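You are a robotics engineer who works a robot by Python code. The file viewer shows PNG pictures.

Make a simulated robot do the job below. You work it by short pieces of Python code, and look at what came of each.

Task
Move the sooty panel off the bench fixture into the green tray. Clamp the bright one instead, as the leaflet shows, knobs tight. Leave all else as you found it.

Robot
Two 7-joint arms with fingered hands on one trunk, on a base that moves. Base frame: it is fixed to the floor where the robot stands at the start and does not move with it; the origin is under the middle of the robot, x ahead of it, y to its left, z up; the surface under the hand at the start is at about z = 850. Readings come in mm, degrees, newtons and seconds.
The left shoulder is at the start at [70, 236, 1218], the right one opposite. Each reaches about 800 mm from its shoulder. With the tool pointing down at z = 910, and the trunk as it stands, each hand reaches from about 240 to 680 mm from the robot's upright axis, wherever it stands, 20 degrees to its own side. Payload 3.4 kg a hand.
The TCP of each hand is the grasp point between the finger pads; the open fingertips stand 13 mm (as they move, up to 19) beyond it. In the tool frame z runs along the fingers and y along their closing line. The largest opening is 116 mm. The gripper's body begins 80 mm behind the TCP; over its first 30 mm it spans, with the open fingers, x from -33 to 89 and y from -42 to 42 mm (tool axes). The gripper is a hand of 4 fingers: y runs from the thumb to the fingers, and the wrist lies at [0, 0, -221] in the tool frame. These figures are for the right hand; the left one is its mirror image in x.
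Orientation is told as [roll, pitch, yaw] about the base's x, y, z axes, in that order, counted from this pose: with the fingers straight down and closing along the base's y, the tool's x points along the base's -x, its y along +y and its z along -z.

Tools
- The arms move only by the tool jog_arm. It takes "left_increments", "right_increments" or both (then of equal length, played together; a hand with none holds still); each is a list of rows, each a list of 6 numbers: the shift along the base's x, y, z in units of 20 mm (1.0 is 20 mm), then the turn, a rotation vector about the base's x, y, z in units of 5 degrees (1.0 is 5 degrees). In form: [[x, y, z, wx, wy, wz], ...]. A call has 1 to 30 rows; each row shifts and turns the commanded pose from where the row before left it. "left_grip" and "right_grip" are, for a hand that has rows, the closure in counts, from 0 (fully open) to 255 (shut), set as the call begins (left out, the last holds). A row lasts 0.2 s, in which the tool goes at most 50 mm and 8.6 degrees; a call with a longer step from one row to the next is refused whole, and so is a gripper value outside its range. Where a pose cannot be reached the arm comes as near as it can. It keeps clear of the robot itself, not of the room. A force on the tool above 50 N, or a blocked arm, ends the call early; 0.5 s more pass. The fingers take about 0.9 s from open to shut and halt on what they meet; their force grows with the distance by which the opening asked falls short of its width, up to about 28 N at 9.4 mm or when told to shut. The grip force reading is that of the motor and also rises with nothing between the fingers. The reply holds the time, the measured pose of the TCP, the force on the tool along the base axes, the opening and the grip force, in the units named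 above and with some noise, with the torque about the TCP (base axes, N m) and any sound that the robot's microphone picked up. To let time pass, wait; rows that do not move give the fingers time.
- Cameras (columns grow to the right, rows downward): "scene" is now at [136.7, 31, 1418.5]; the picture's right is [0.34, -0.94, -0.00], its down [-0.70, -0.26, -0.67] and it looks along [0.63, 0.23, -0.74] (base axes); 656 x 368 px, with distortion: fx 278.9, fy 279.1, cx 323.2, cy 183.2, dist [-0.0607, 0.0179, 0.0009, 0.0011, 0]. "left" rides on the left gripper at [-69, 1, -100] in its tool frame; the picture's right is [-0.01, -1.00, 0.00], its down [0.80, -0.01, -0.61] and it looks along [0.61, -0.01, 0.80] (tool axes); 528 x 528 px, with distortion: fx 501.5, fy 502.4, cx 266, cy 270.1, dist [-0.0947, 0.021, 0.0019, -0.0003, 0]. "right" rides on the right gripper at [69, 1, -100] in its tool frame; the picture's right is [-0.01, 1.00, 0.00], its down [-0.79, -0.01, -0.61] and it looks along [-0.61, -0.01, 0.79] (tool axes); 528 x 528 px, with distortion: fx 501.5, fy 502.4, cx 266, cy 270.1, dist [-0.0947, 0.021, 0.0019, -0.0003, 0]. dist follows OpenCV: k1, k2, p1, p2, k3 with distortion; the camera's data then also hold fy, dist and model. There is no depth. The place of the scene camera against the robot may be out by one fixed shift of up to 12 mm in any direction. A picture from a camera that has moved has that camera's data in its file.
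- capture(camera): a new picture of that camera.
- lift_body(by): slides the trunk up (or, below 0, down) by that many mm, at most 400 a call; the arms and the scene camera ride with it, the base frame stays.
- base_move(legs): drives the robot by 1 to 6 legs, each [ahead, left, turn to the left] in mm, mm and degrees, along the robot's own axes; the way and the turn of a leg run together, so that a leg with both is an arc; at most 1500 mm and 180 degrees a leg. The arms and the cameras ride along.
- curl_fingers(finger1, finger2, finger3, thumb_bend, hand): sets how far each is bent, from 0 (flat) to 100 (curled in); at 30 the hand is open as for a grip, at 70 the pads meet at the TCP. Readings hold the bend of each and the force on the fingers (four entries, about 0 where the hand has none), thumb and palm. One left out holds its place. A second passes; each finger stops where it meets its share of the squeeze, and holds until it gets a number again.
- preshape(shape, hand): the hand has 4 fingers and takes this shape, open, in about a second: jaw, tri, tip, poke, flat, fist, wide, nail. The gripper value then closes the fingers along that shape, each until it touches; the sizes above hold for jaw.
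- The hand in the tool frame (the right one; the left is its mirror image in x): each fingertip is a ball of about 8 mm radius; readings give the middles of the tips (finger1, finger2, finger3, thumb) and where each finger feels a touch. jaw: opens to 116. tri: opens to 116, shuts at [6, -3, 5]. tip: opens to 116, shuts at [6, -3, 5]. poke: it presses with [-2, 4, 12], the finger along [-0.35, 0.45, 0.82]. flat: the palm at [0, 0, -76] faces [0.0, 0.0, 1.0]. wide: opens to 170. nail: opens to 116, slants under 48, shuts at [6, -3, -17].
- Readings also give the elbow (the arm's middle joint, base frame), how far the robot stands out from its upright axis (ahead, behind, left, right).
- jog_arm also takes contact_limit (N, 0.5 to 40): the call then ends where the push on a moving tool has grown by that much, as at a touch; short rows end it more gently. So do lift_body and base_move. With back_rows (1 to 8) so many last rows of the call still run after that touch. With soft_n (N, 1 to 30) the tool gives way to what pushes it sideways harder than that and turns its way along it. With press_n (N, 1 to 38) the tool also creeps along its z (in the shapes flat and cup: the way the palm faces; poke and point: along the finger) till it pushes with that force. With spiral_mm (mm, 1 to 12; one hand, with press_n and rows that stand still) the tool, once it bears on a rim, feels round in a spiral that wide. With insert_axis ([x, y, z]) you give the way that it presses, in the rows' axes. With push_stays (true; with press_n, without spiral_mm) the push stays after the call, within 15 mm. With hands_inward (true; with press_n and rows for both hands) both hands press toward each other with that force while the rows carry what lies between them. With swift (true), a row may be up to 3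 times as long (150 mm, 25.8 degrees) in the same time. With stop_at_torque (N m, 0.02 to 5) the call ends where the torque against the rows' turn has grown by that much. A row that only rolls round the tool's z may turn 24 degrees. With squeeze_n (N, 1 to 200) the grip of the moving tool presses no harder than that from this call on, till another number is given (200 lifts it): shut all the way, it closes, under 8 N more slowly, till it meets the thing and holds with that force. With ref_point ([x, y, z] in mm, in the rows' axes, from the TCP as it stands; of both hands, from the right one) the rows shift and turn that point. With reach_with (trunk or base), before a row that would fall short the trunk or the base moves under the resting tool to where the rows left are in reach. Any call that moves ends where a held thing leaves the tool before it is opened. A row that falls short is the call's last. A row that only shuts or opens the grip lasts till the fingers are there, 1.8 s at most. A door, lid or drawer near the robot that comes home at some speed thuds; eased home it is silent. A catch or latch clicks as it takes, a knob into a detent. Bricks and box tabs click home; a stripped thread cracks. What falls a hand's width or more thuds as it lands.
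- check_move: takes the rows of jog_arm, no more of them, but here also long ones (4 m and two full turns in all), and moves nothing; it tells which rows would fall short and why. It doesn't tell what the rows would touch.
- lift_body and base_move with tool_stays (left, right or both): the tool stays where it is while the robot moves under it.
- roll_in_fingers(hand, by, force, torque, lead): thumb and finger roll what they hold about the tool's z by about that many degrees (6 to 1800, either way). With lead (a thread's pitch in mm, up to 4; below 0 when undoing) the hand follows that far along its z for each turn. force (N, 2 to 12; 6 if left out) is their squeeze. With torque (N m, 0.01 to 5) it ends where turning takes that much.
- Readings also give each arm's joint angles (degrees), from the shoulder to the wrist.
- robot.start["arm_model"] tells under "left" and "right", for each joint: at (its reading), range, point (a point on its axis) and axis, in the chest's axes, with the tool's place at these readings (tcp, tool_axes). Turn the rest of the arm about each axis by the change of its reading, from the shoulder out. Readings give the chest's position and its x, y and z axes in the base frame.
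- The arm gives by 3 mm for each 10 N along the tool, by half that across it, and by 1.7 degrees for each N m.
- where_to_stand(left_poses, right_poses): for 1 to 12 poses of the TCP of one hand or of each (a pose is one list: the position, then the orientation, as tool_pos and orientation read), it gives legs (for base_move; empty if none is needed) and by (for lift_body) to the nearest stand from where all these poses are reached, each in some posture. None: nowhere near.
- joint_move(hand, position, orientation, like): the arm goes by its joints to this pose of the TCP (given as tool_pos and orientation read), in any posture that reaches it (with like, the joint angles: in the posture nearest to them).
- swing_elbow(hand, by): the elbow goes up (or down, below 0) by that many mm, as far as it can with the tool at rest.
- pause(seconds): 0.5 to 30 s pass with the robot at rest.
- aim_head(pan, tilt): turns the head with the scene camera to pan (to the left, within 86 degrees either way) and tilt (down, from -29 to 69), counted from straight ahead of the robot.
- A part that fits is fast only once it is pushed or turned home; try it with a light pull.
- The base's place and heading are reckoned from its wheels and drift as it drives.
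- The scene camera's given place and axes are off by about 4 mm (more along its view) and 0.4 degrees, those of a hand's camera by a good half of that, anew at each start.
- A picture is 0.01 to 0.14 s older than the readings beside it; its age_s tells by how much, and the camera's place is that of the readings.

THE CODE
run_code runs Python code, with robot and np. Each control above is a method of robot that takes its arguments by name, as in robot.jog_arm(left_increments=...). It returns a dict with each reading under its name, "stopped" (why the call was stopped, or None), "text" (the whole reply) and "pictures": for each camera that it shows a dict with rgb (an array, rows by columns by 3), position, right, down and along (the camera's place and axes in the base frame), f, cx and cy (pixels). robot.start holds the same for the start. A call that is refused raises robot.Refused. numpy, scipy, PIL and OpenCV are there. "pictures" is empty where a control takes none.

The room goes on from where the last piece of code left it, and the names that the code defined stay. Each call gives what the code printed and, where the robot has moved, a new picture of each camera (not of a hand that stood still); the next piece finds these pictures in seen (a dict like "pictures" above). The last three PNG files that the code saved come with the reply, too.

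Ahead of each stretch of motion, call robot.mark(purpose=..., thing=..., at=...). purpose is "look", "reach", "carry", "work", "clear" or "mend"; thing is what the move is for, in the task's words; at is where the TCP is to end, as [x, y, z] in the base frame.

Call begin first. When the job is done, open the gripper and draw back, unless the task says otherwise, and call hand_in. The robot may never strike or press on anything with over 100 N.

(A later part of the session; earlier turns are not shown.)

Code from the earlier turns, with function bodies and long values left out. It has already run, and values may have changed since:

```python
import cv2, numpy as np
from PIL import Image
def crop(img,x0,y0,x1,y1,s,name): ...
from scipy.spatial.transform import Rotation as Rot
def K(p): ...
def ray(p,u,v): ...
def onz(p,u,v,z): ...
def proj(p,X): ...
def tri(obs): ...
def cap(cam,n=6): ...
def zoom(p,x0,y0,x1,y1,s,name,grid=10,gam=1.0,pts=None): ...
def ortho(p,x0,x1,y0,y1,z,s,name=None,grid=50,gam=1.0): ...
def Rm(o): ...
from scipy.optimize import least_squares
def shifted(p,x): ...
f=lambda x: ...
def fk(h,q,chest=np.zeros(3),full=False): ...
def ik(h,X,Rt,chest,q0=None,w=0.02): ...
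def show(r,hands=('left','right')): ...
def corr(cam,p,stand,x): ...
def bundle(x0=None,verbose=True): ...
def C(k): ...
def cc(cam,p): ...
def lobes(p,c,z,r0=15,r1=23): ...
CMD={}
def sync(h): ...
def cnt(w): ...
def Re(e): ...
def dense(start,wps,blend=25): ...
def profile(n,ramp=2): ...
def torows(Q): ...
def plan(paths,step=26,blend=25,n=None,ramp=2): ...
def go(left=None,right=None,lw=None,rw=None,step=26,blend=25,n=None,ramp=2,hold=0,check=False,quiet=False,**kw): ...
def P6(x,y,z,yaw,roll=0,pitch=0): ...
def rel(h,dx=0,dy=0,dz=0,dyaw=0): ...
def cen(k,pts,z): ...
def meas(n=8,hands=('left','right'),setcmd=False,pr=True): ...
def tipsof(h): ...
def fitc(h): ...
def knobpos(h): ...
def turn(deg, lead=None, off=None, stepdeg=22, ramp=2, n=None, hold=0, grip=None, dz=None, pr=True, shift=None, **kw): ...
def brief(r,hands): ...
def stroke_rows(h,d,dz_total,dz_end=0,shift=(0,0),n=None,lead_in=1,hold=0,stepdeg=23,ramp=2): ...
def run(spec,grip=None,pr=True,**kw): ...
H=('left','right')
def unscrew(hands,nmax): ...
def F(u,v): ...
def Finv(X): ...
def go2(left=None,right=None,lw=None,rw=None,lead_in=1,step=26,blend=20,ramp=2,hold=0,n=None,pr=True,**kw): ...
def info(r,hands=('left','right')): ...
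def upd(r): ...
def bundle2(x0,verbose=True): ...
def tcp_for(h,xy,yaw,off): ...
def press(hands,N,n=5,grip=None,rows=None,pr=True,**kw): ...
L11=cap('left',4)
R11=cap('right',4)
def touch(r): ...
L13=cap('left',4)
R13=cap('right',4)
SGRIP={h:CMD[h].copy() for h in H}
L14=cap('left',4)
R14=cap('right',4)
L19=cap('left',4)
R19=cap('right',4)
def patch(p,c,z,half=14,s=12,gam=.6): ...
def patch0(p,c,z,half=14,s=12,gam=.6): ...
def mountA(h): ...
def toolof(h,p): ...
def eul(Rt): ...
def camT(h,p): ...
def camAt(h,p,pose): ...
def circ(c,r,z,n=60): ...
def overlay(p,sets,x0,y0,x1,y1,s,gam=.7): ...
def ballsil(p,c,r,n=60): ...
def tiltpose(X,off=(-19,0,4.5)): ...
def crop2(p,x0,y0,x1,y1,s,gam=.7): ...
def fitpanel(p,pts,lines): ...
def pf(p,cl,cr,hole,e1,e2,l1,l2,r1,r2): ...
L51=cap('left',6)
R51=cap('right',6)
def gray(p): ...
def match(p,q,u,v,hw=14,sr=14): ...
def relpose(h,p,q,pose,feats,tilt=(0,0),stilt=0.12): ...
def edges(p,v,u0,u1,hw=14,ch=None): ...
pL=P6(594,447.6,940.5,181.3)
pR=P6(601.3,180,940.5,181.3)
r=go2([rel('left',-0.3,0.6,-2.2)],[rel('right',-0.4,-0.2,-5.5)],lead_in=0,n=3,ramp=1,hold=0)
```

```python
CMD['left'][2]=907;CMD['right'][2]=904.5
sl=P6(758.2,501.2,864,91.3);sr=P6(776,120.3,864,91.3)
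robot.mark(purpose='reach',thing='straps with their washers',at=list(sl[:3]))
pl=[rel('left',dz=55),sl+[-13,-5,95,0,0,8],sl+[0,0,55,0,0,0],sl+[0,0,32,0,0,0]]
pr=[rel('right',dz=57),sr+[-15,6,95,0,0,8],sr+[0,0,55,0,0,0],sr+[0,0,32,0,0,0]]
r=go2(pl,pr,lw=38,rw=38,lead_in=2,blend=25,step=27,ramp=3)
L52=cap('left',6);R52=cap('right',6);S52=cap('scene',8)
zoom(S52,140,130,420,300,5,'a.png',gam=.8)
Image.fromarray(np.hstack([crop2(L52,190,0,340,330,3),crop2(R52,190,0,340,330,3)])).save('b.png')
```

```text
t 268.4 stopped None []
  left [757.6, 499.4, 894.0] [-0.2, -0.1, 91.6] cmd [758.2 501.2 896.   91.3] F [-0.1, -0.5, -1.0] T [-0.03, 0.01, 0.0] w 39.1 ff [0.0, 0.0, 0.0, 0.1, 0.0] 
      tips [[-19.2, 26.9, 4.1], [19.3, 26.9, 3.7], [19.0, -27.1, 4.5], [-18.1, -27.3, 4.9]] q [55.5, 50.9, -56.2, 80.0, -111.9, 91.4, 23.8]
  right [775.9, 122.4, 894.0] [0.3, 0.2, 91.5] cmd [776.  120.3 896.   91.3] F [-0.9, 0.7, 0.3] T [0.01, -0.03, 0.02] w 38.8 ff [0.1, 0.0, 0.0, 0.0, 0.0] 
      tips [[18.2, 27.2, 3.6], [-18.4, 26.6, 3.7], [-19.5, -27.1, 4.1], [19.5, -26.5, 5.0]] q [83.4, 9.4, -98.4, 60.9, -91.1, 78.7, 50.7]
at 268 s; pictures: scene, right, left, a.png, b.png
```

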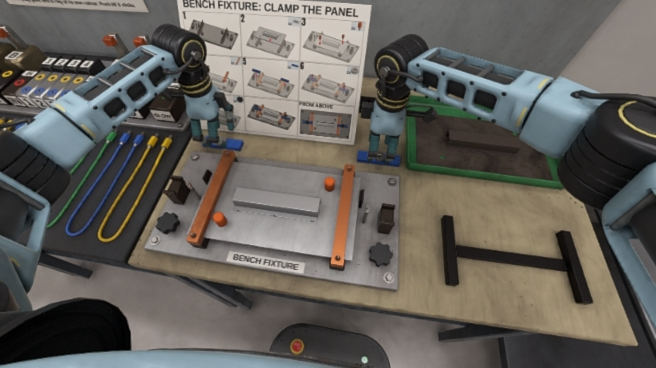

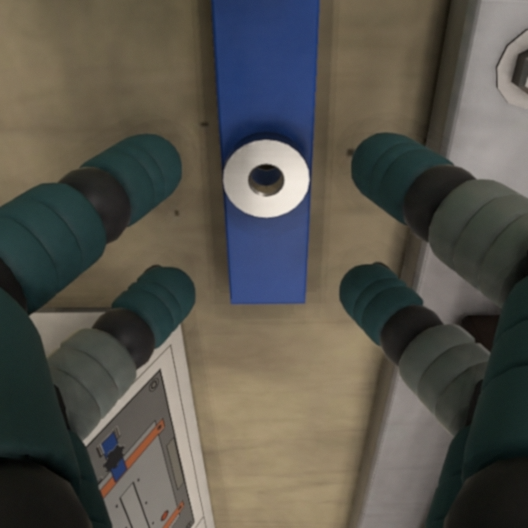

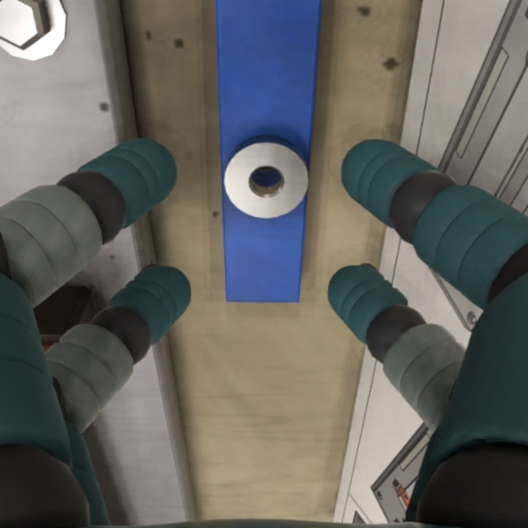

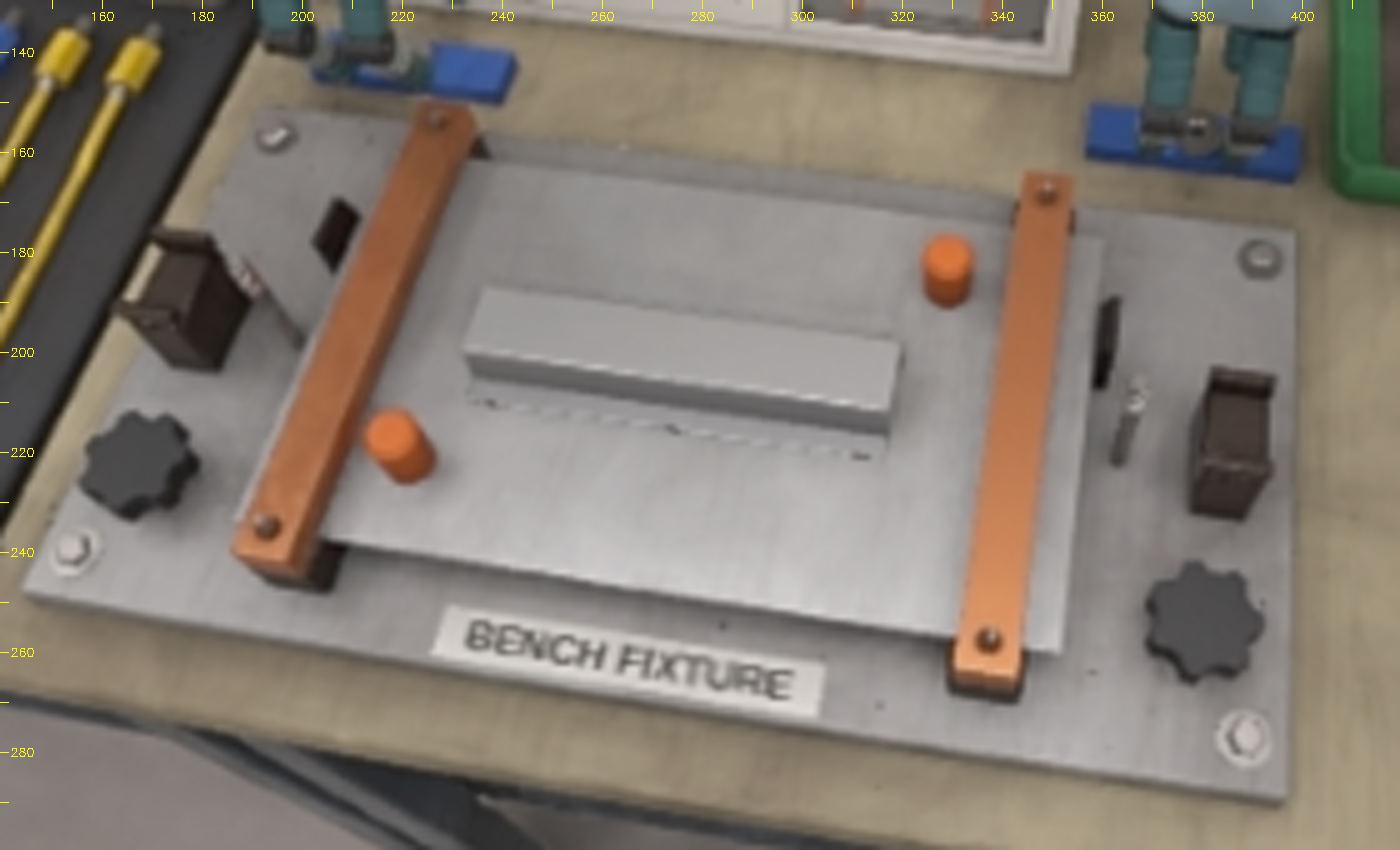

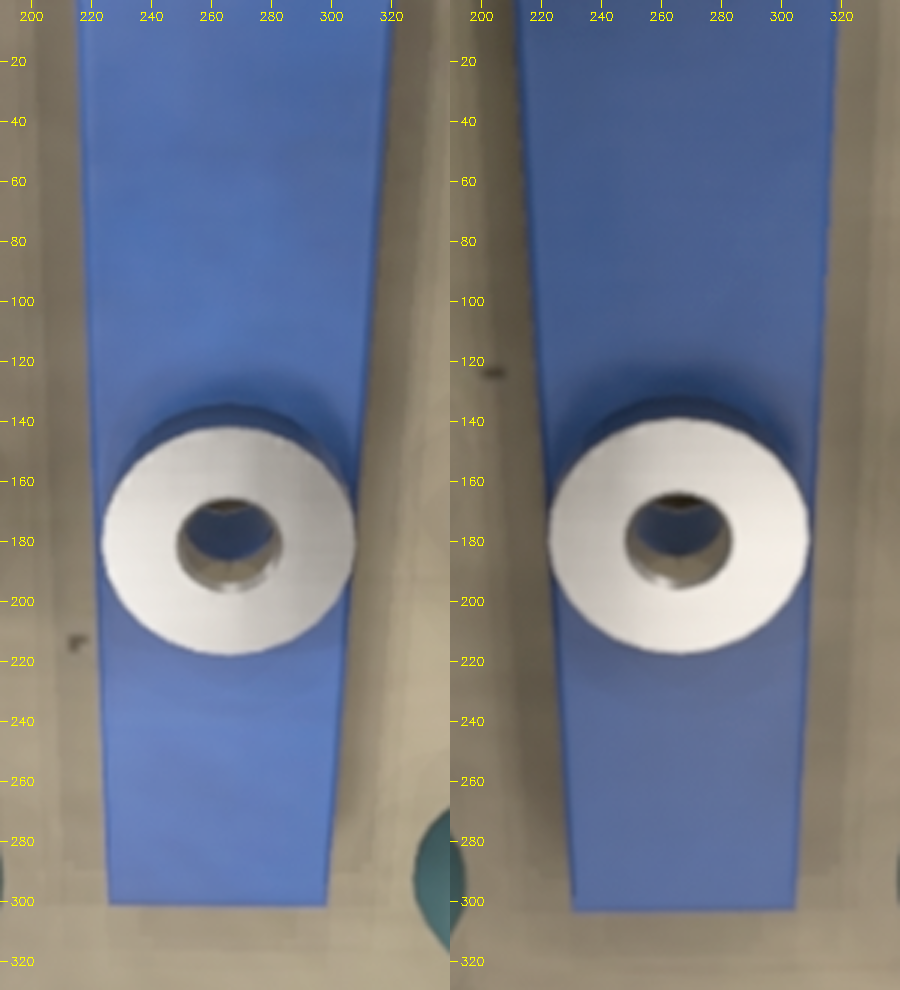

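```python
d={}
for h,p,p0,u,u0 in (('left',L52,L14,(266,181),(261,243.5)),('right',R52,R14,(266,179.5),(265.5,248))):
    q=camT(h,p);a=onz(q,*u,27.2);b=onz(q,*u0,-3.5);print(h,a.round(1),b.round(1))
    d[h]=Rm(CMD[h][3:])@np.r_[(a-b)[:2],0]
print(d)
r=go2([rel('left',*d['left'][:2],-12),rel('left',*d['left'][:2],-27)],[rel('right',*d['right'][:2],-12),rel('right',*d['right'][:2],-27)],lead_in=0,step=10,blend=3,pr=False)
r=press(H,4,4,rows=[[0,0,-.1,0,0,0]])
r=press(H,4,6,grip=0,squeeze_n=14);touch(r)
L53=cap('left',5);R53=cap('right',5)
```

```text
left [-5.7 -1.6 27.2] [-5.4 -0.3 -3.5]
right [ 3.1  0.3 27.2] [ 1.3  0.2 -3.5]
{'left': array([1.31147731, 0.29039537, 0.        ]), 'right': array([-0.08188215, -1.85755952,  0.        ])}
t 271.3 stopped None []
  left [758.9, 500.2, 863.2] [-0.2, -0.1, 91.6] cmd [759.5 501.5 863.2  91.3] F [0.69, 0.13, 3.46] T [-0.01, 0.16, -0.02] w 37.7 ff [2.7, 2.4, 0.0, 0.0, 0.1] 
      tips [[-18.9, 26.1, 5.7], [19.2, 26.2, 5.3], [19.0, -27.1, 4.5], [-18.1, -27.3, 4.9]] q [53.6, 49.1, -57.4, 76.5, -113.3, 87.6, 22.6]
  right [775.7, 118.4, 862.5] [0.1, 0.0, 91.4] cmd [775.9 118.4 862.5  91.3] F [0.1, 0.21, 2.81] T [0.05, 0.05, -0.01] w 39.0 ff [0.0, 3.3, 0.0, 0.0, 1.1] 
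      tips [[18.2, 27.2, 3.6], [-18.9, 26.8, 5.3], [-19.5, -27.1, 4.1], [19.5, -27.2, 3.9]] q [80.3, 8.4, -99.7, 58.1, -92.5, 75.6, 49.5]
t 273.1 stopped None []
  left [758.8, 500.3, 862.8] [-0.2, -0.1, 91.6] cmd [759.5 501.5 862.8  91.3] F [-0.64, -0.3, 3.91] T [0.04, 0.11, 0.01] w 23.5 ff [15.7, 13.8, 13.4, 0.0, 12.7] 
      tips [[-18.8, 18.3, 4.7], [19.0, 18.9, 4.2], [18.9, -18.4, 4.0], [-17.8, -17.9, 3.2]] q [53.5, 49.2, -57.4, 76.7, -113.3, 87.5, 22.7]
  right [775.2, 118.2, 862.4] [0.2, 0.0, 91.4] cmd [775.9 118.4 862.4  91.3] F [0.38, 0.21, 3.92] T [0.06, 0.02, -0.02] w 22.7 ff [14.5, 12.9, 14.8, 0.0, 13.5] 
      tips [[19.7, 16.8, 4.2], [-19.3, 17.8, 3.8], [-19.2, -18.6, 4.4], [18.7, -18.5, 4.5]] q [80.3, 8.6, -99.6, 58.4, -92.5, 75.6, 49.6]
   touch left [[-18.1, 15.5, 5.8], [19.1, 14.2, 5.3], [18.8, -13.2, 4.9], [-18.1, -12.9, 3.8]]
   touch right [[19.3, 13.9, 5.7], [-18.1, 11.1, 4.0], [-19.2, -15.0, 6.2], [19.0, -12.6, 4.0]]
at 273 s; pictures: scene, right, left
```

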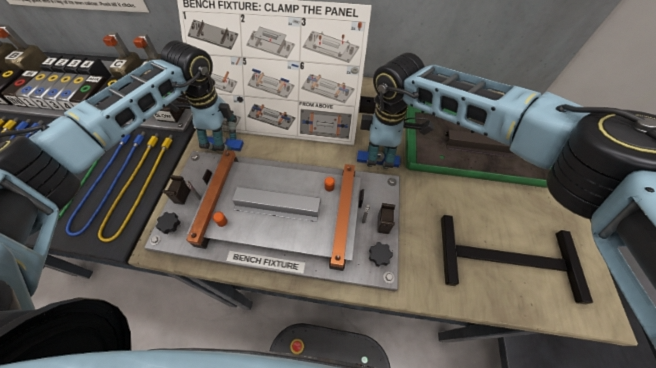

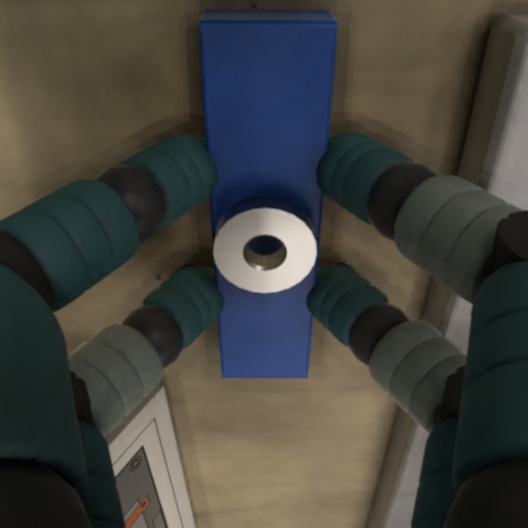

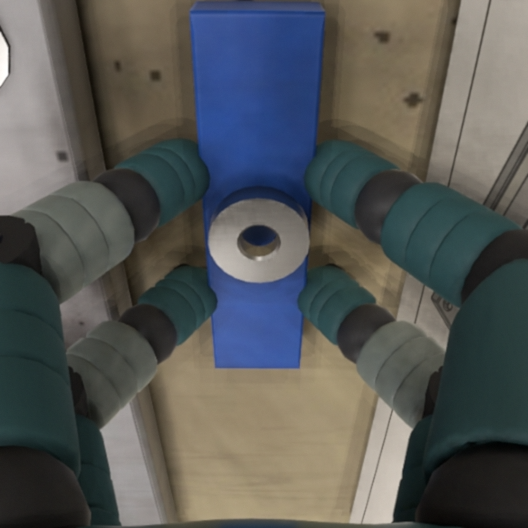

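```python
robot.mark(purpose='carry',thing='straps with their washers',at=list(SGRIP['left'][:3]))
tl=SGRIP['left']+[0,0,37,0,0,0];tr=SGRIP['right']+[0,0,37,0,0,0]
r=go2([rel('left',dz=98),tl],[rel('right',dz=98),tr],lead_in=0,step=22,blend=35,ramp=4);touch(r)
L54=cap('left',6);R54=cap('right',6)
Image.fromarray(np.vstack([np.hstack([L14['rgb'],L54['rgb']]),np.hstack([R14['rgb'],R54['rgb']])])).save('a.png')
```

```text
t 276.7 stopped None []
  left [593.7, 487.9, 957.7] [-0.3, -0.1, 91.6] cmd [594.2 486.8 958.8  91.3] F [-0.5, 0.8, -2.2] T [-0.01, 0.03, 0.03] w 23.4 ff [12.7, 12.4, 12.4, 0.0, 12.5] 
      tips [[-19.7, 18.8, 3.5], [19.0, 18.9, 4.2], [18.9, -18.4, 4.0], [-17.8, -17.9, 3.2]] q [44.5, 84.5, -49.9, 126.9, -96.8, 87.9, 42.5]
  right [600.5, 141.1, 958.8] [0.2, 0.0, 91.4] cmd [602.  140.2 958.5  91.3] F [-0.4, -0.4, -2.2] T [-0.01, 0.01, 0.01] w 22.7 ff [12.5, 12.7, 12.2, 0.1, 12.9] 
      tips [[19.7, 16.8, 4.2], [-19.3, 17.8, 3.8], [-19.2, -18.6, 4.4], [18.7, -18.5, 4.5]] q [90.2, 23.1, -96.2, 110.9, -92.0, 84.2, 86.6]
   touch left [[-18.9, 13.9, 3.9], [19.0, 13.5, 4.9], [18.9, -12.3, 4.3], [-17.9, -13.1, 4.1]]
   touch right [[18.5, 13.4, 4.2], [-18.2, 12.3, 3.7], [-18.8, -14.2, 4.3], [19.1, -13.4, 3.8]]
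at 277 s; pictures: scene, right, left, a.png
```

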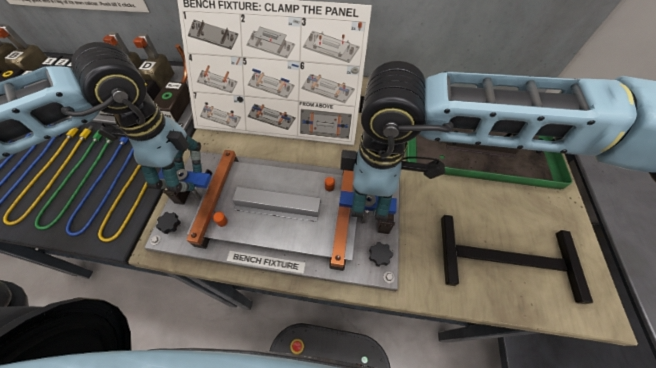

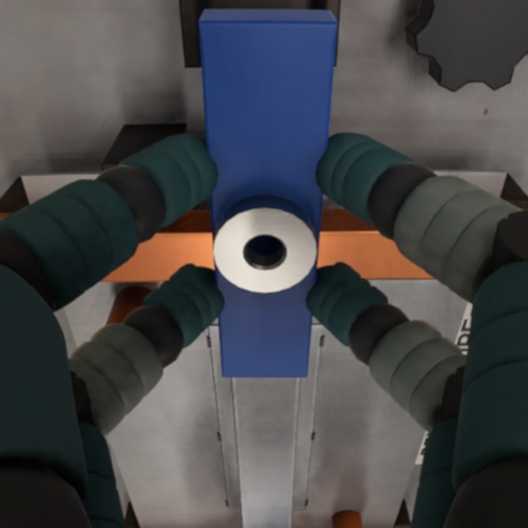

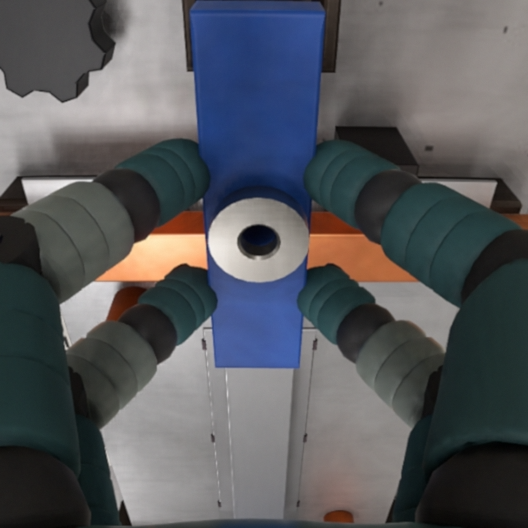

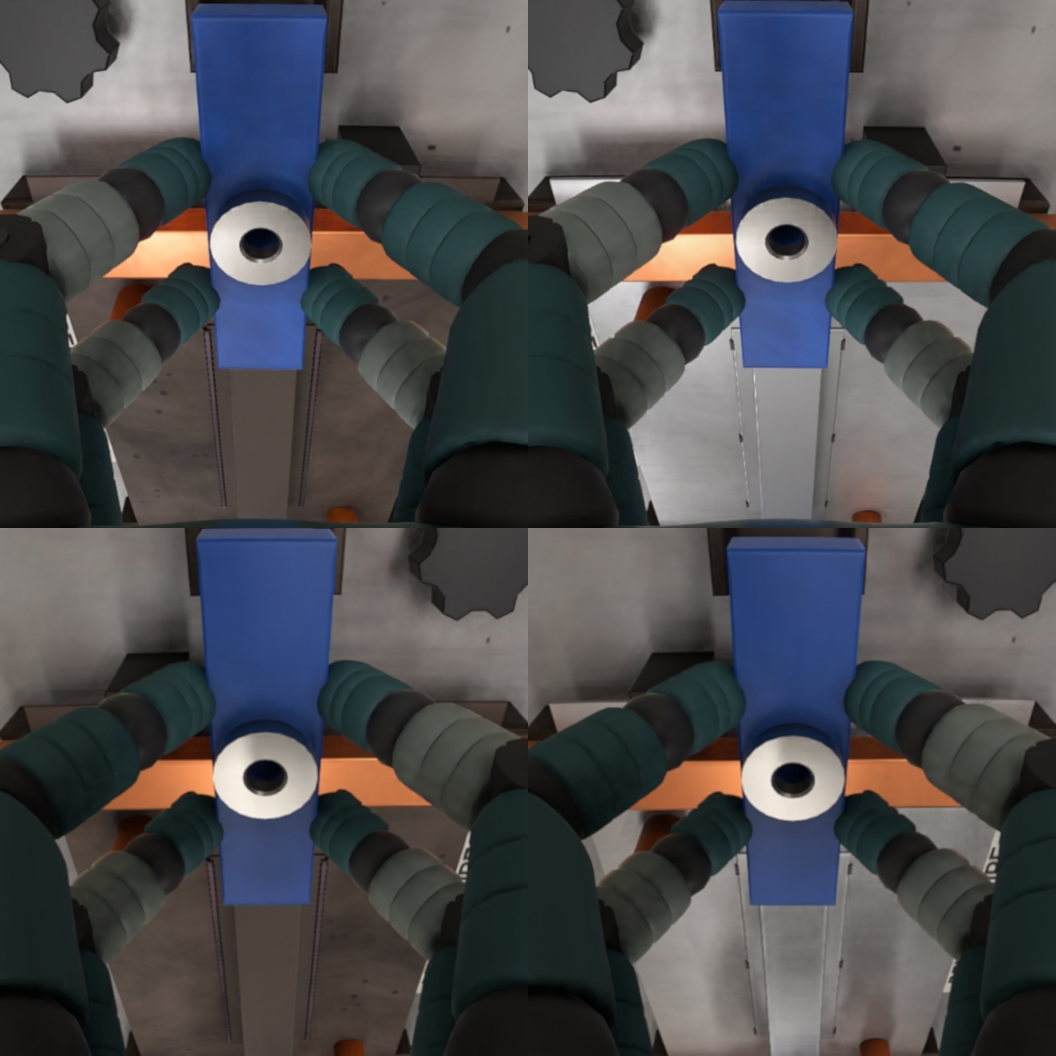

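```python
Image.fromarray(np.hstack([crop2(L11,215,120,320,300,5),crop2(R11,210,120,315,300,5)])).save('a.png')
Image.fromarray(np.hstack([crop2(L54,180,0,345,380,3),crop2(R54,185,0,350,380,3)])).save('b.png')
pL=P6(594.2,486.8,957.6,91.3);pR=P6(602,140.2,957.6,91.3)
nL=relpose('left',L11,L54,pL,[(190,66,916),(342,66,916),(68,96,891),(30,92,891),(106,66,891),(400,128,864.4),(507,28,864.4),(435,148,864.4)],tilt=(-0.3,-0.3))
nR=relpose('right',R11,R54,pR,[(184,64,916),(340,64,916),(443,88,891),(490,86,891),(416,48,891),(124,128,864.4),(487,113,864.4)],tilt=(-0.15,-0.4))
```

```text
(190, 66) [-5.4  1.4] 0.84
   (342, 66) [-5.3  1.9] 0.99
   (68, 96) [-4.8  1.5] 0.99
   (30, 92) [-4.9  1.4] 0.99
   (106, 66) [-4.8  1.9] 0.99
   (400, 128) [-5.4  2. ] 0.99
   (507, 28) [-6.1  2.5] 0.94
   (435, 148) [-5.3  2.2] 0.97
left hand moved by [ 1.34  0.34  0.   -0.32 -0.31  0.23] res [ 0.4  0.4 -0.6 -0.1 -0.   0.1 -0.1  0.1 -0.1 -0.5  0.4  0.1  0.1  0.3  0.1 -0.3 -0.2 -0.1]
   (184, 64) [-0.2 -1.5] 0.99
   (340, 64) [-0.5 -1.5] 0.81
   (443, 88) [-0.2 -1.1] 1.0
   (490, 86) [-0.4 -1.2] 0.99
   (416, 48) [-0.3 -1.2] 0.98
   (124, 128) [ 0.8 -1.8] 0.99
   (487, 113) [-0.  -1.5] 0.98
right hand moved by [-0.24 -0.09  0.78 -0.18 -0.32  0.01] res [ 0.3  0.4 -0.1  0.8 -0.2 -0.5  0.2 -0.2  0.1 -0.2 -0.5 -0.6 -0.1  0.1 -0.3  0.7]
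at 277 s; pictures: a.png, b.png
```

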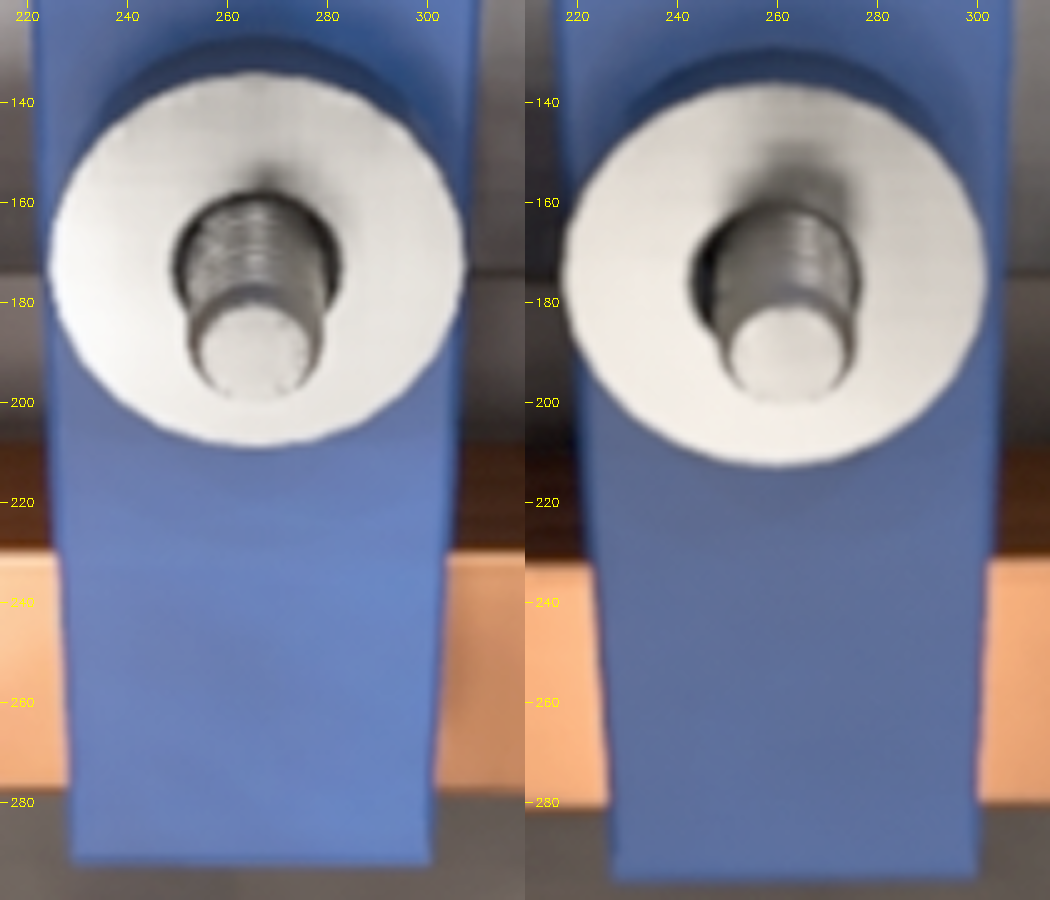

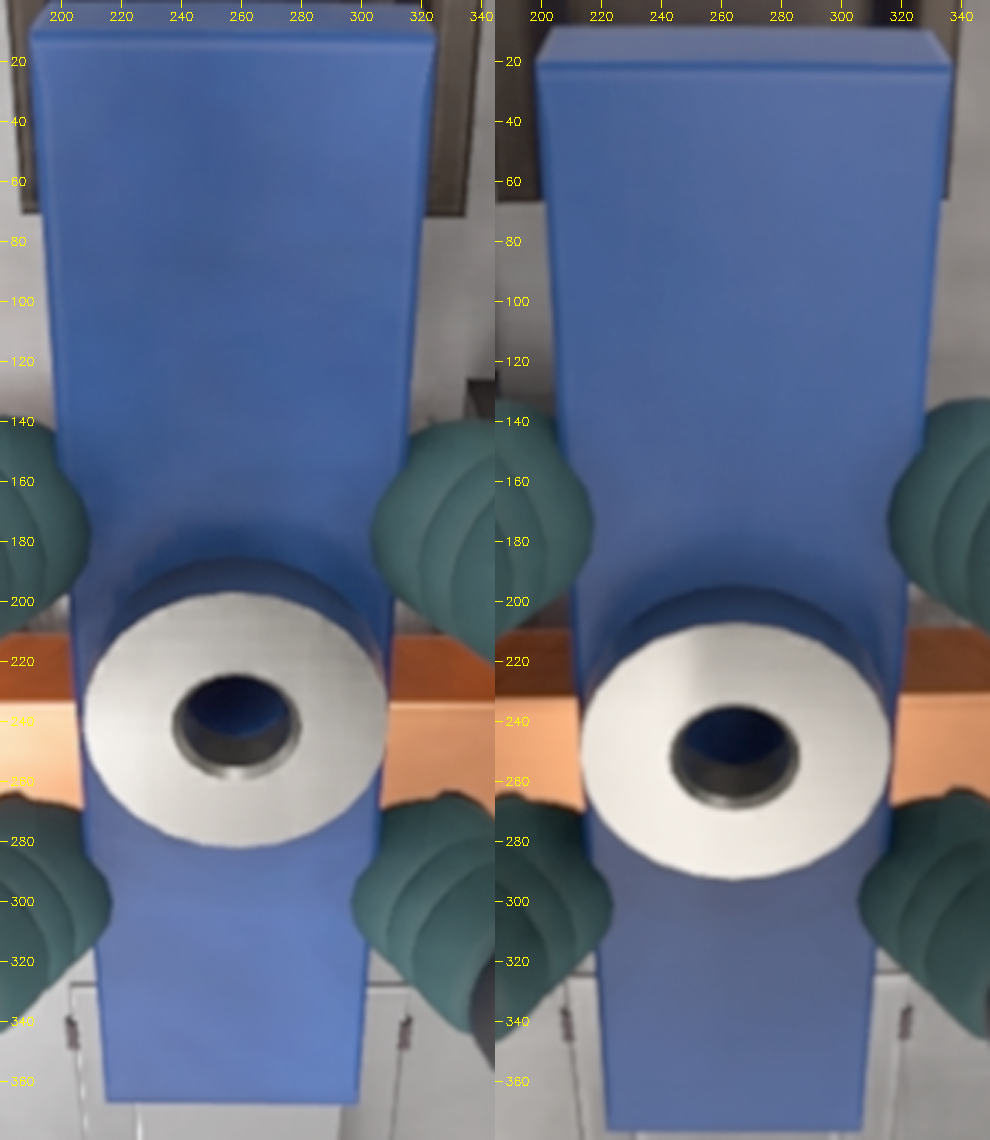

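```python
def washer_z(h,p,c,ul,ur):
    q=camT(h,p);zs=np.arange(-15,60,.1);D=[np.linalg.norm(onz(q,ul,c[1],z)-onz(q,ur,c[1],z)) for z in zs];return zs[np.argmin(np.abs(np.array(D)-24))]
def fitstrap(h,p,uv):
    q=camT(h,p);s=1 if h=='right' else -1
    M=np.array([[50*s,-13*s,0],[50*s,13*s,0],[-50*s,-13*s,0],[-50*s,13*s,0]],float)
    def f(x): return np.r_[(proj(q,Rot.from_rotvec(np.radians(x[3:])).apply(M)+x[:3])-np.array(uv)).ravel(),x[3:5]/0.7]
    r_=least_squares(f,np.zeros(6));print(h,'strap',r_.x.round(2),r_.fun.round(1));return r_.x
res={}
for h,p0,p1,pose0,pose1,stud,w0,cs,w1 in (
 ('left',L11,L54,pL,nL,(265.6,190),((265.8,172.5),224.3,307.5),[(190,12.3),(324.7,13),(215,367),(298.7,367.5)],((258,241.3),207.5,308.7)),
 ('right',R11,R54,pR,nR,(262,190.3),((259.7,175.5),217.3,302),[(198.3,21.7),(336.5,22.3),(222,376.5),(306.7,376.5)],((264.5,251.3),213,316.3))):
    z0=washer_z(h,p0,*w0);z1=washer_z(h,p1,*w1);x=fitstrap(h,p1,cs)
    s_t=onz(camT(h,p0),*stud,z0-10);S=pose0[:3]+Rm(pose0[3:])@s_t
    wt=onz(camT(h,p1),*w1[0],z1);W_=pose1[:3]+Rm(pose1[3:])@wt;Hs=pose1[:3]+Rm(pose1[3:])@x[:3]
    print(h,'z0',z0.round(1),'z1',z1.round(1),'stud',S.round(1),'washer then',(pose0[:3]+Rm(pose0[3:])@onz(camT(h,p0),*w0[0],z0)).round(1),'washer now',W_.round(1),'hole',Hs.round(1),'yaw',(pose1[5]-x[5]).round(2))
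    res[h]=S[:2]-(W_[:2]+Hs[:2])/2
print(res)
```

```text
left strap [-3.4   0.67  5.14 -0.01  0.12  0.05] [-0.1 -0.3  0.   0.3 -0.1  0.   0.3 -0.1 -0.   0.2]
left z0 31.9 z1 -1.0 stud [595.6 492.5 935.7] washer then [595.7 492.8 925.7] washer now [595.  491.4 958.6] hole [594.8 490.5 952.5] yaw 91.48
right strap [-0.91  0.15  2.55  0.14  0.12  1.13] [ 0.  -0.3 -0.1  0.3 -0.  -0.1  0.2  0.2  0.2  0.2]
right z0 29.6 z1 -4.0 stud [602.8 136.4 938. ] washer then [603.6 137.1 928. ] washer now [601.8 139.4 962.4] hole [601.6 141.  955.8] yaw 90.19
{'left': array([0.65439918, 1.5095882 ]), 'right': array([ 1.12703147, -3.83137653])}
at 277 s; pictures: none, as the robot has not moved
```

```python
Image.fromarray(np.vstack([np.hstack([crop2(L13,200,185,320,300,5),crop2(R13,205,185,325,300,5)]),np.hstack([crop2(L14,200,185,320,300,5),crop2(R14,205,185,325,300,5)])])).save('a.png')
Image.fromarray(np.hstack([crop2(L14,180,0,345,380,3),crop2(R14,185,0,350,380,3)])).save('b.png')
pL=P6(594.2,486.8,959,91.3);pR=P6(602,140.2,959,91.3)
nL=relpose('left',L14,L54,pL,[(68,96,891),(30,92,891),(106,66,891),(400,128,864.4),(507,28,864.4),(435,148,864.4)],tilt=(-0.3,-0.3))
nR=relpose('right',R14,R54,pR,[(443,88,891),(490,86,891),(416,48,891),(124,128,864.4),(487,113,864.4)],tilt=(-0.3,-0.4))
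```

```text
(68, 96) [-4.7 -0.3] 0.99
   (30, 92) [-5.2 -0.4] 0.99
   (106, 66) [-4.  -0.6] 0.99
   (400, 128) [-2.4  1.1] 1.0
   (507, 28) [-2.8  0.7] 0.98
   (435, 148) [-2.7  0.9] 1.0
left hand moved by [ 0.74 -0.63 -1.11 -0.32 -0.31  0.25] res [ 0.2 -0.   0.3 -0.  -0.5  0.1 -0.6 -0.4  0.4  0.1  0.1  0.2 -0.2 -0.1]
   (443, 88) [-3.6 -1.1] 0.99
   (490, 86) [-3.2 -0.6] 0.99
   (416, 48) [-3.5 -1. ] 0.98
   (124, 128) [-3.  -0.8] 1.0
   (487, 113) [-2.1 -0.9] 0.98
right hand moved by [-1.72 -0.2  -0.14 -0.29 -0.37 -0.11] res [ 0.3  0.7  0.2 -0.3 -0.6  0.4 -0.  -0.3  0.  -0.4  0.1  0.2]
at 277 s; pictures: a.png, b.png
```

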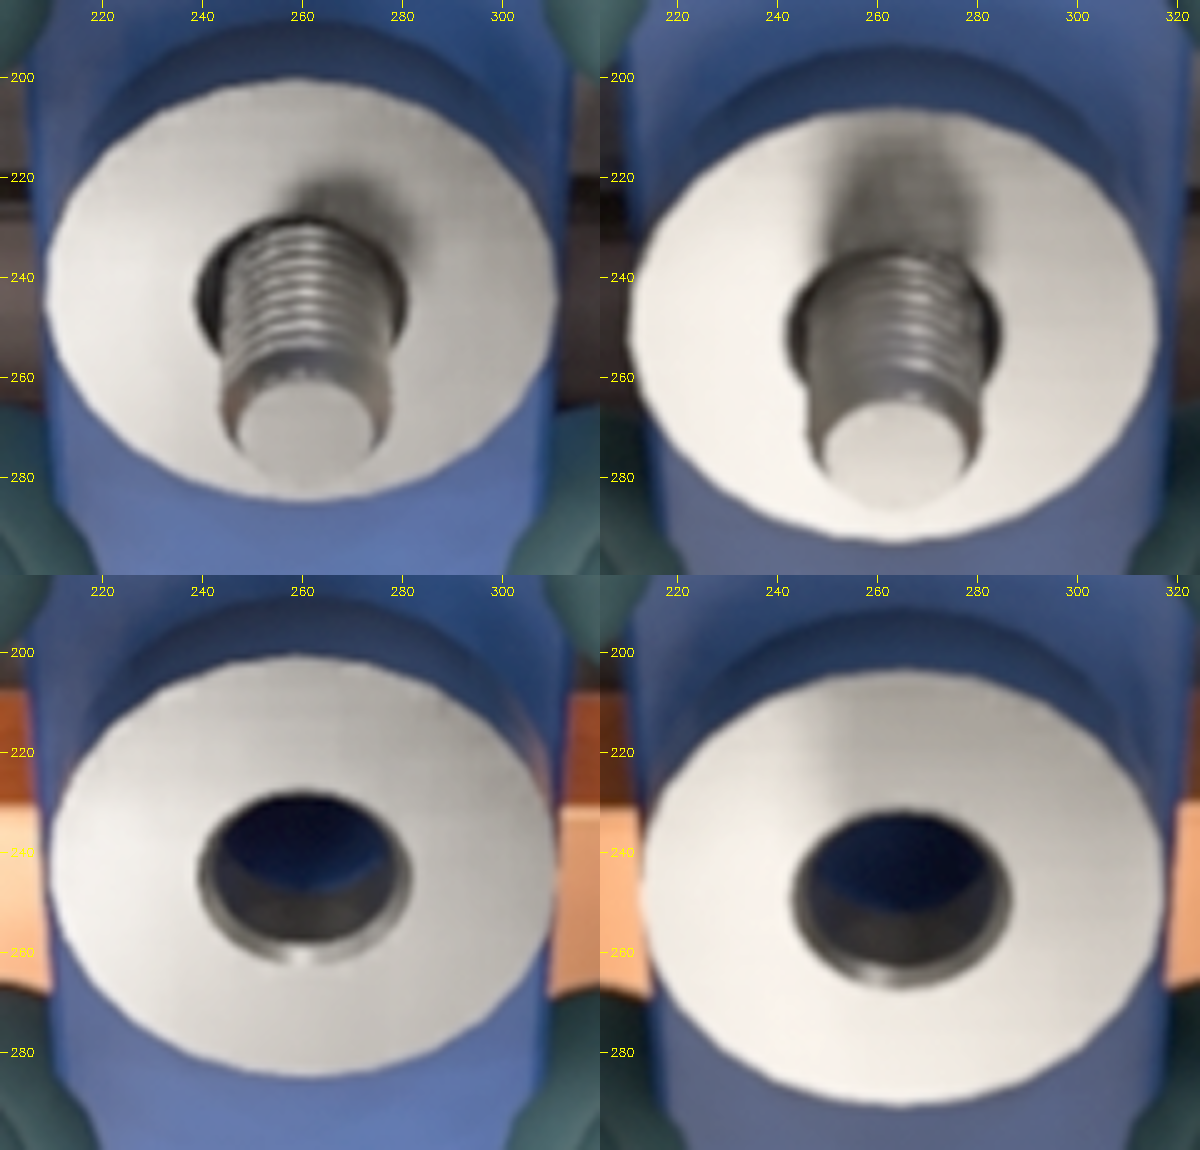

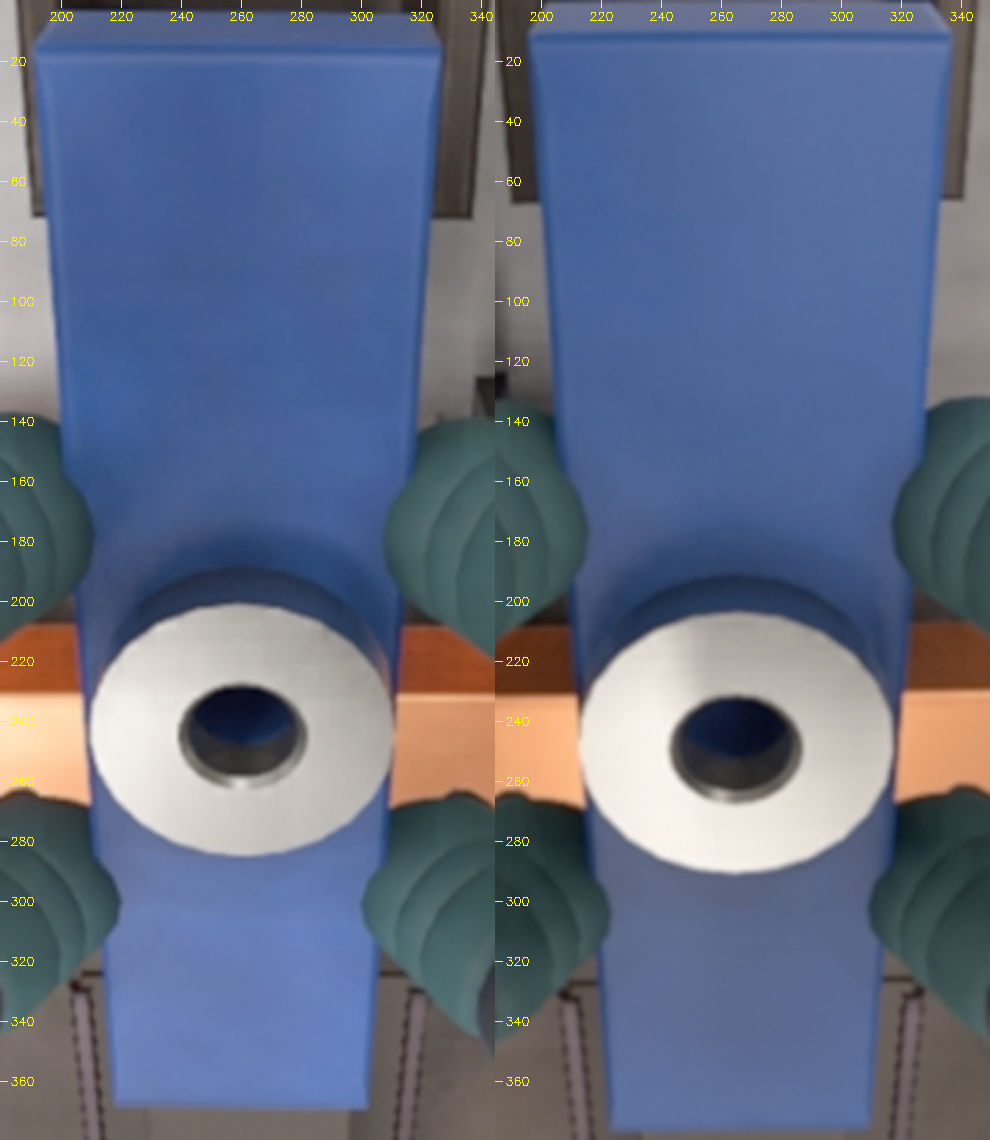

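```python
r=go2([rel('left',0.3,0.4,-4,-0.15),rel('left',0.3,0.4,-28,-0.15)],[rel('right',1.0,-1.9,-4,1.1),rel('right',1.0,-1.9,-28,1.1)],lead_in=0,step=3.5,blend=1.5,ramp=1,contact_limit=3);touch(r)
```

```text
t 278.4 stopped stopped in row 6 (left hand): the force on the tool changed by as much as was asked; the commanded pose now lies on the row's line, as far along as the tool got ["stopped in row 6 (left hand): the force on the tool changed by as much as was asked; the commanded pose now lies on the row's line, as far along as the tool got"]
  left [594.4, 486.4, 948.1] [-0.2, 0.0, 91.1] cmd [594.5 487.2 930.8  91.1] F [1.6, 1.2, -4.3] T [0.01, -0.01, 0.0] w 23.2 ff [12.4, 11.7, 12.5, 0.0, 13.3] 
      tips [[-19.0, 17.6, 3.9], [19.0, 18.9, 4.2], [18.9, -18.4, 4.0], [-17.8, -17.9, 3.2]] q [43.5, 84.2, -50.7, 126.7, -97.9, 86.6, 42.1]
  right [603.3, 138.0, 948.8] [0.4, 0.3, 92.2] cmd [603.  138.3 930.5  92.4] F [0.0, -0.5, -3.1] T [0.01, 0.03, -0.01] w 22.7 ff [12.6, 12.6, 12.3, 0.0, 13.0] 
      tips [[19.7, 16.8, 4.2], [-19.3, 17.8, 3.8], [-19.2, -18.6, 4.4], [18.7, -18.5, 4.5]] q [89.4, 23.3, -97.0, 110.5, -92.9, 83.6, 85.3]
   touch left [[-18.7, 12.8, 4.0], [18.5, 12.8, 4.6], [18.4, -12.9, 4.0], [-18.0, -13.2, 4.8]]
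   touch right [[18.6, 13.3, 3.8], [-18.5, 12.4, 3.4], [-18.6, -14.4, 3.8], [18.8, -13.1, 3.0]]
at 278 s; pictures: scene, right, left
```

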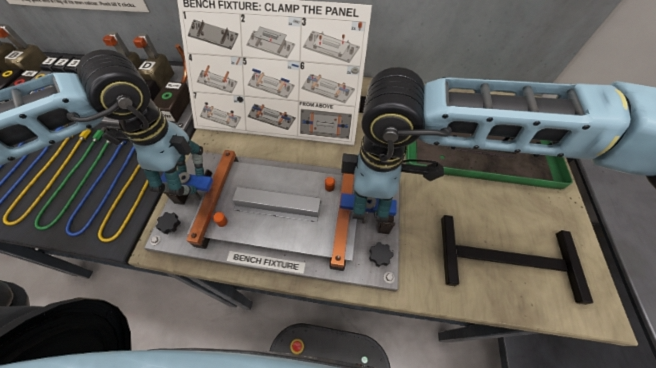

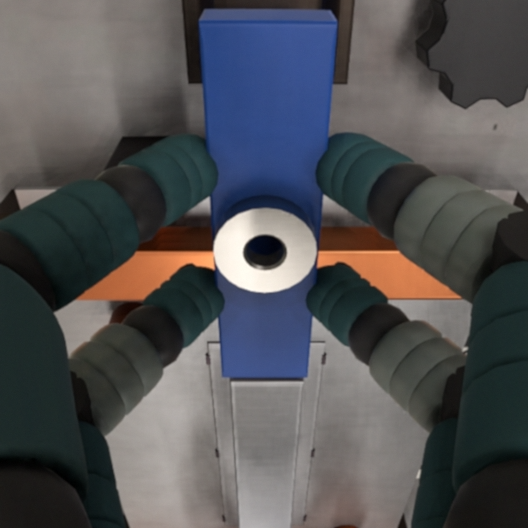

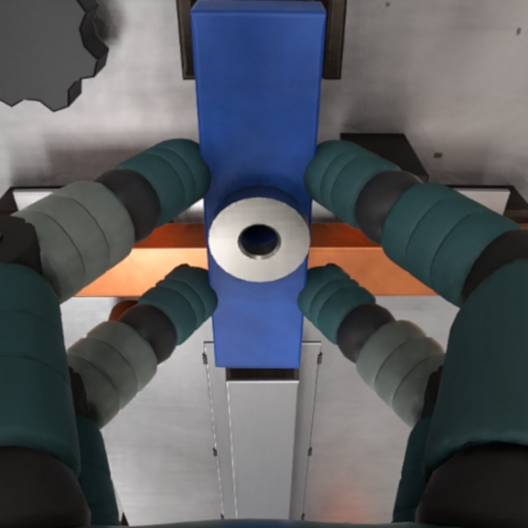

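```python
r=go2([rel('left',0.4,0.35,-1),rel('left',0.4,0.35,-15)],[rel('right',0,0,-1),rel('right',0,0,-15)],lead_in=0,step=3,blend=.5,ramp=1,hold=2,contact_limit=5);touch(r)
```

```text
t 280.3 stopped None []
  left [595.1, 487.4, 934.1] [-0.2, 0.0, 91.1] cmd [594.8 486.8 933.1  91.1] F [0.13, -0.03, -2.58] T [-0.04, 0.03, -0.02] w 23.2 ff [12.7, 12.0, 12.6, 0.0, 13.1] 
      tips [[-19.0, 17.6, 3.9], [19.0, 18.9, 4.2], [18.9, -18.4, 4.0], [-17.8, -17.9, 3.2]] q [42.0, 83.7, -51.8, 126.0, -99.7, 84.8, 41.9]
  right [603.3, 138.8, 933.1] [0.4, 0.3, 92.2] cmd [603.3 138.  933.8  92.2] F [0.29, 0.37, -2.36] T [0.0, 0.0, -0.05] w 22.7 ff [12.5, 13.3, 12.6, 0.0, 13.2] 
      tips [[19.7, 16.8, 4.2], [-19.2, 17.5, 4.2], [-19.2, -18.6, 4.4], [18.7, -18.5, 4.5]] q [88.0, 23.1, -98.3, 110.1, -94.7, 82.3, 85.4]
   touch left [[-19.5, 12.6, 4.1], [19.2, 13.9, 3.9], [19.1, -11.7, 4.4], [-17.3, -12.1, 3.6]]
   touch right [[19.2, 12.3, 3.7], [-17.9, 11.7, 4.4], [-19.2, -13.9, 4.0], [18.9, -12.4, 4.0]]
at 280 s; pictures: scene, right, left
```

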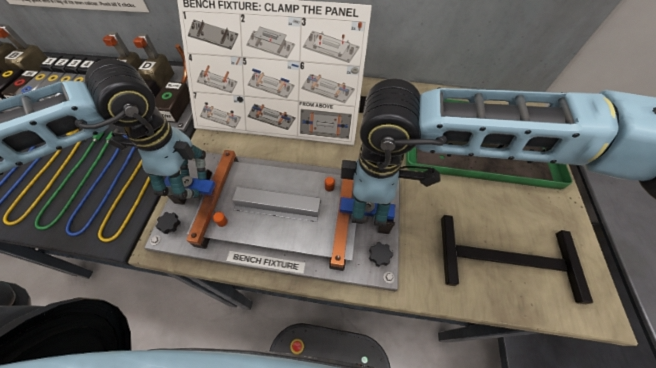

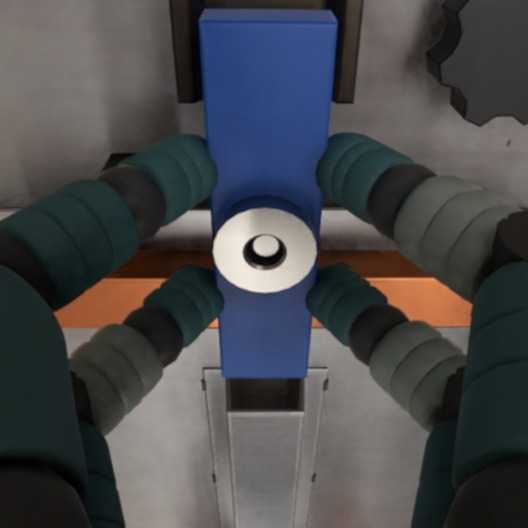

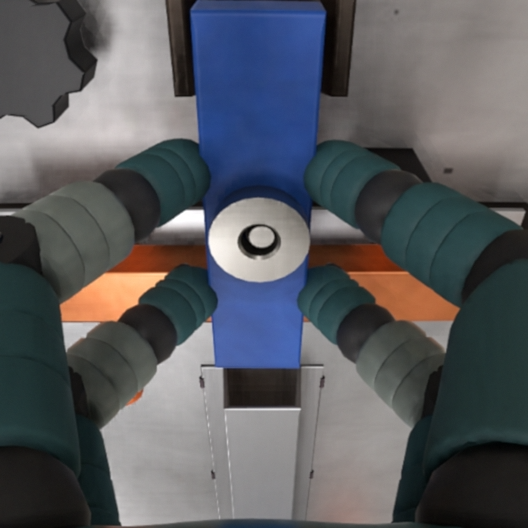

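```python
r=go2([rel('left',0.2,0,-14.5,-0.3)],[rel('right',0,0,-14.5,-0.2)],lead_in=0,step=3,ramp=1,hold=2,contact_limit=6);touch(r)
```

```text
t 282.5 stopped stopped in row 8 (left hand): the force on the tool changed by as much as was asked; the commanded pose now lies on the row's line, as far along as the tool got ["stopped in row 8 (left hand): the force on the tool changed by as much as was asked; the commanded pose now lies on the row's line, as far along as the tool got"]
  left [594.7, 486.4, 921.2] [-0.2, 0.0, 91.1] cmd [595.  486.8 918.6  90.8] F [3.08, 1.69, 2.14] T [0.01, 0.02, -0.03] w 23.3 ff [13.2, 12.3, 12.6, 0.0, 13.0] 
      tips [[-19.0, 17.6, 3.9], [19.0, 18.9, 4.2], [18.9, -18.4, 4.0], [-17.8, -17.9, 3.2]] q [40.9, 83.0, -52.6, 125.3, -101.3, 83.5, 42.0]
  right [602.5, 137.7, 921.6] [0.4, 0.3, 92.2] cmd [603.3 138.  919.3  92. ] F [-1.23, -0.64, 1.43] T [0.01, -0.03, 0.03] w 22.7 ff [12.6, 13.6, 12.8, 0.0, 13.2] 
      tips [[19.7, 16.8, 4.2], [-19.2, 17.5, 4.2], [-19.2, -18.6, 4.4], [18.7, -18.5, 4.5]] q [86.8, 22.8, -99.4, 109.5, -96.2, 81.1, 85.3]
   touch left [[-19.0, 13.1, 4.6], [19.4, 12.9, 3.7], [18.9, -13.0, 4.4], [-20.0, -13.4, 3.2]]
   touch right [[18.8, 12.8, 3.6], [-17.7, 12.5, 3.9], [-19.1, -14.2, 3.9], [20.0, -12.7, 3.9]]
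at 282 s; pictures: scene, right, left
```

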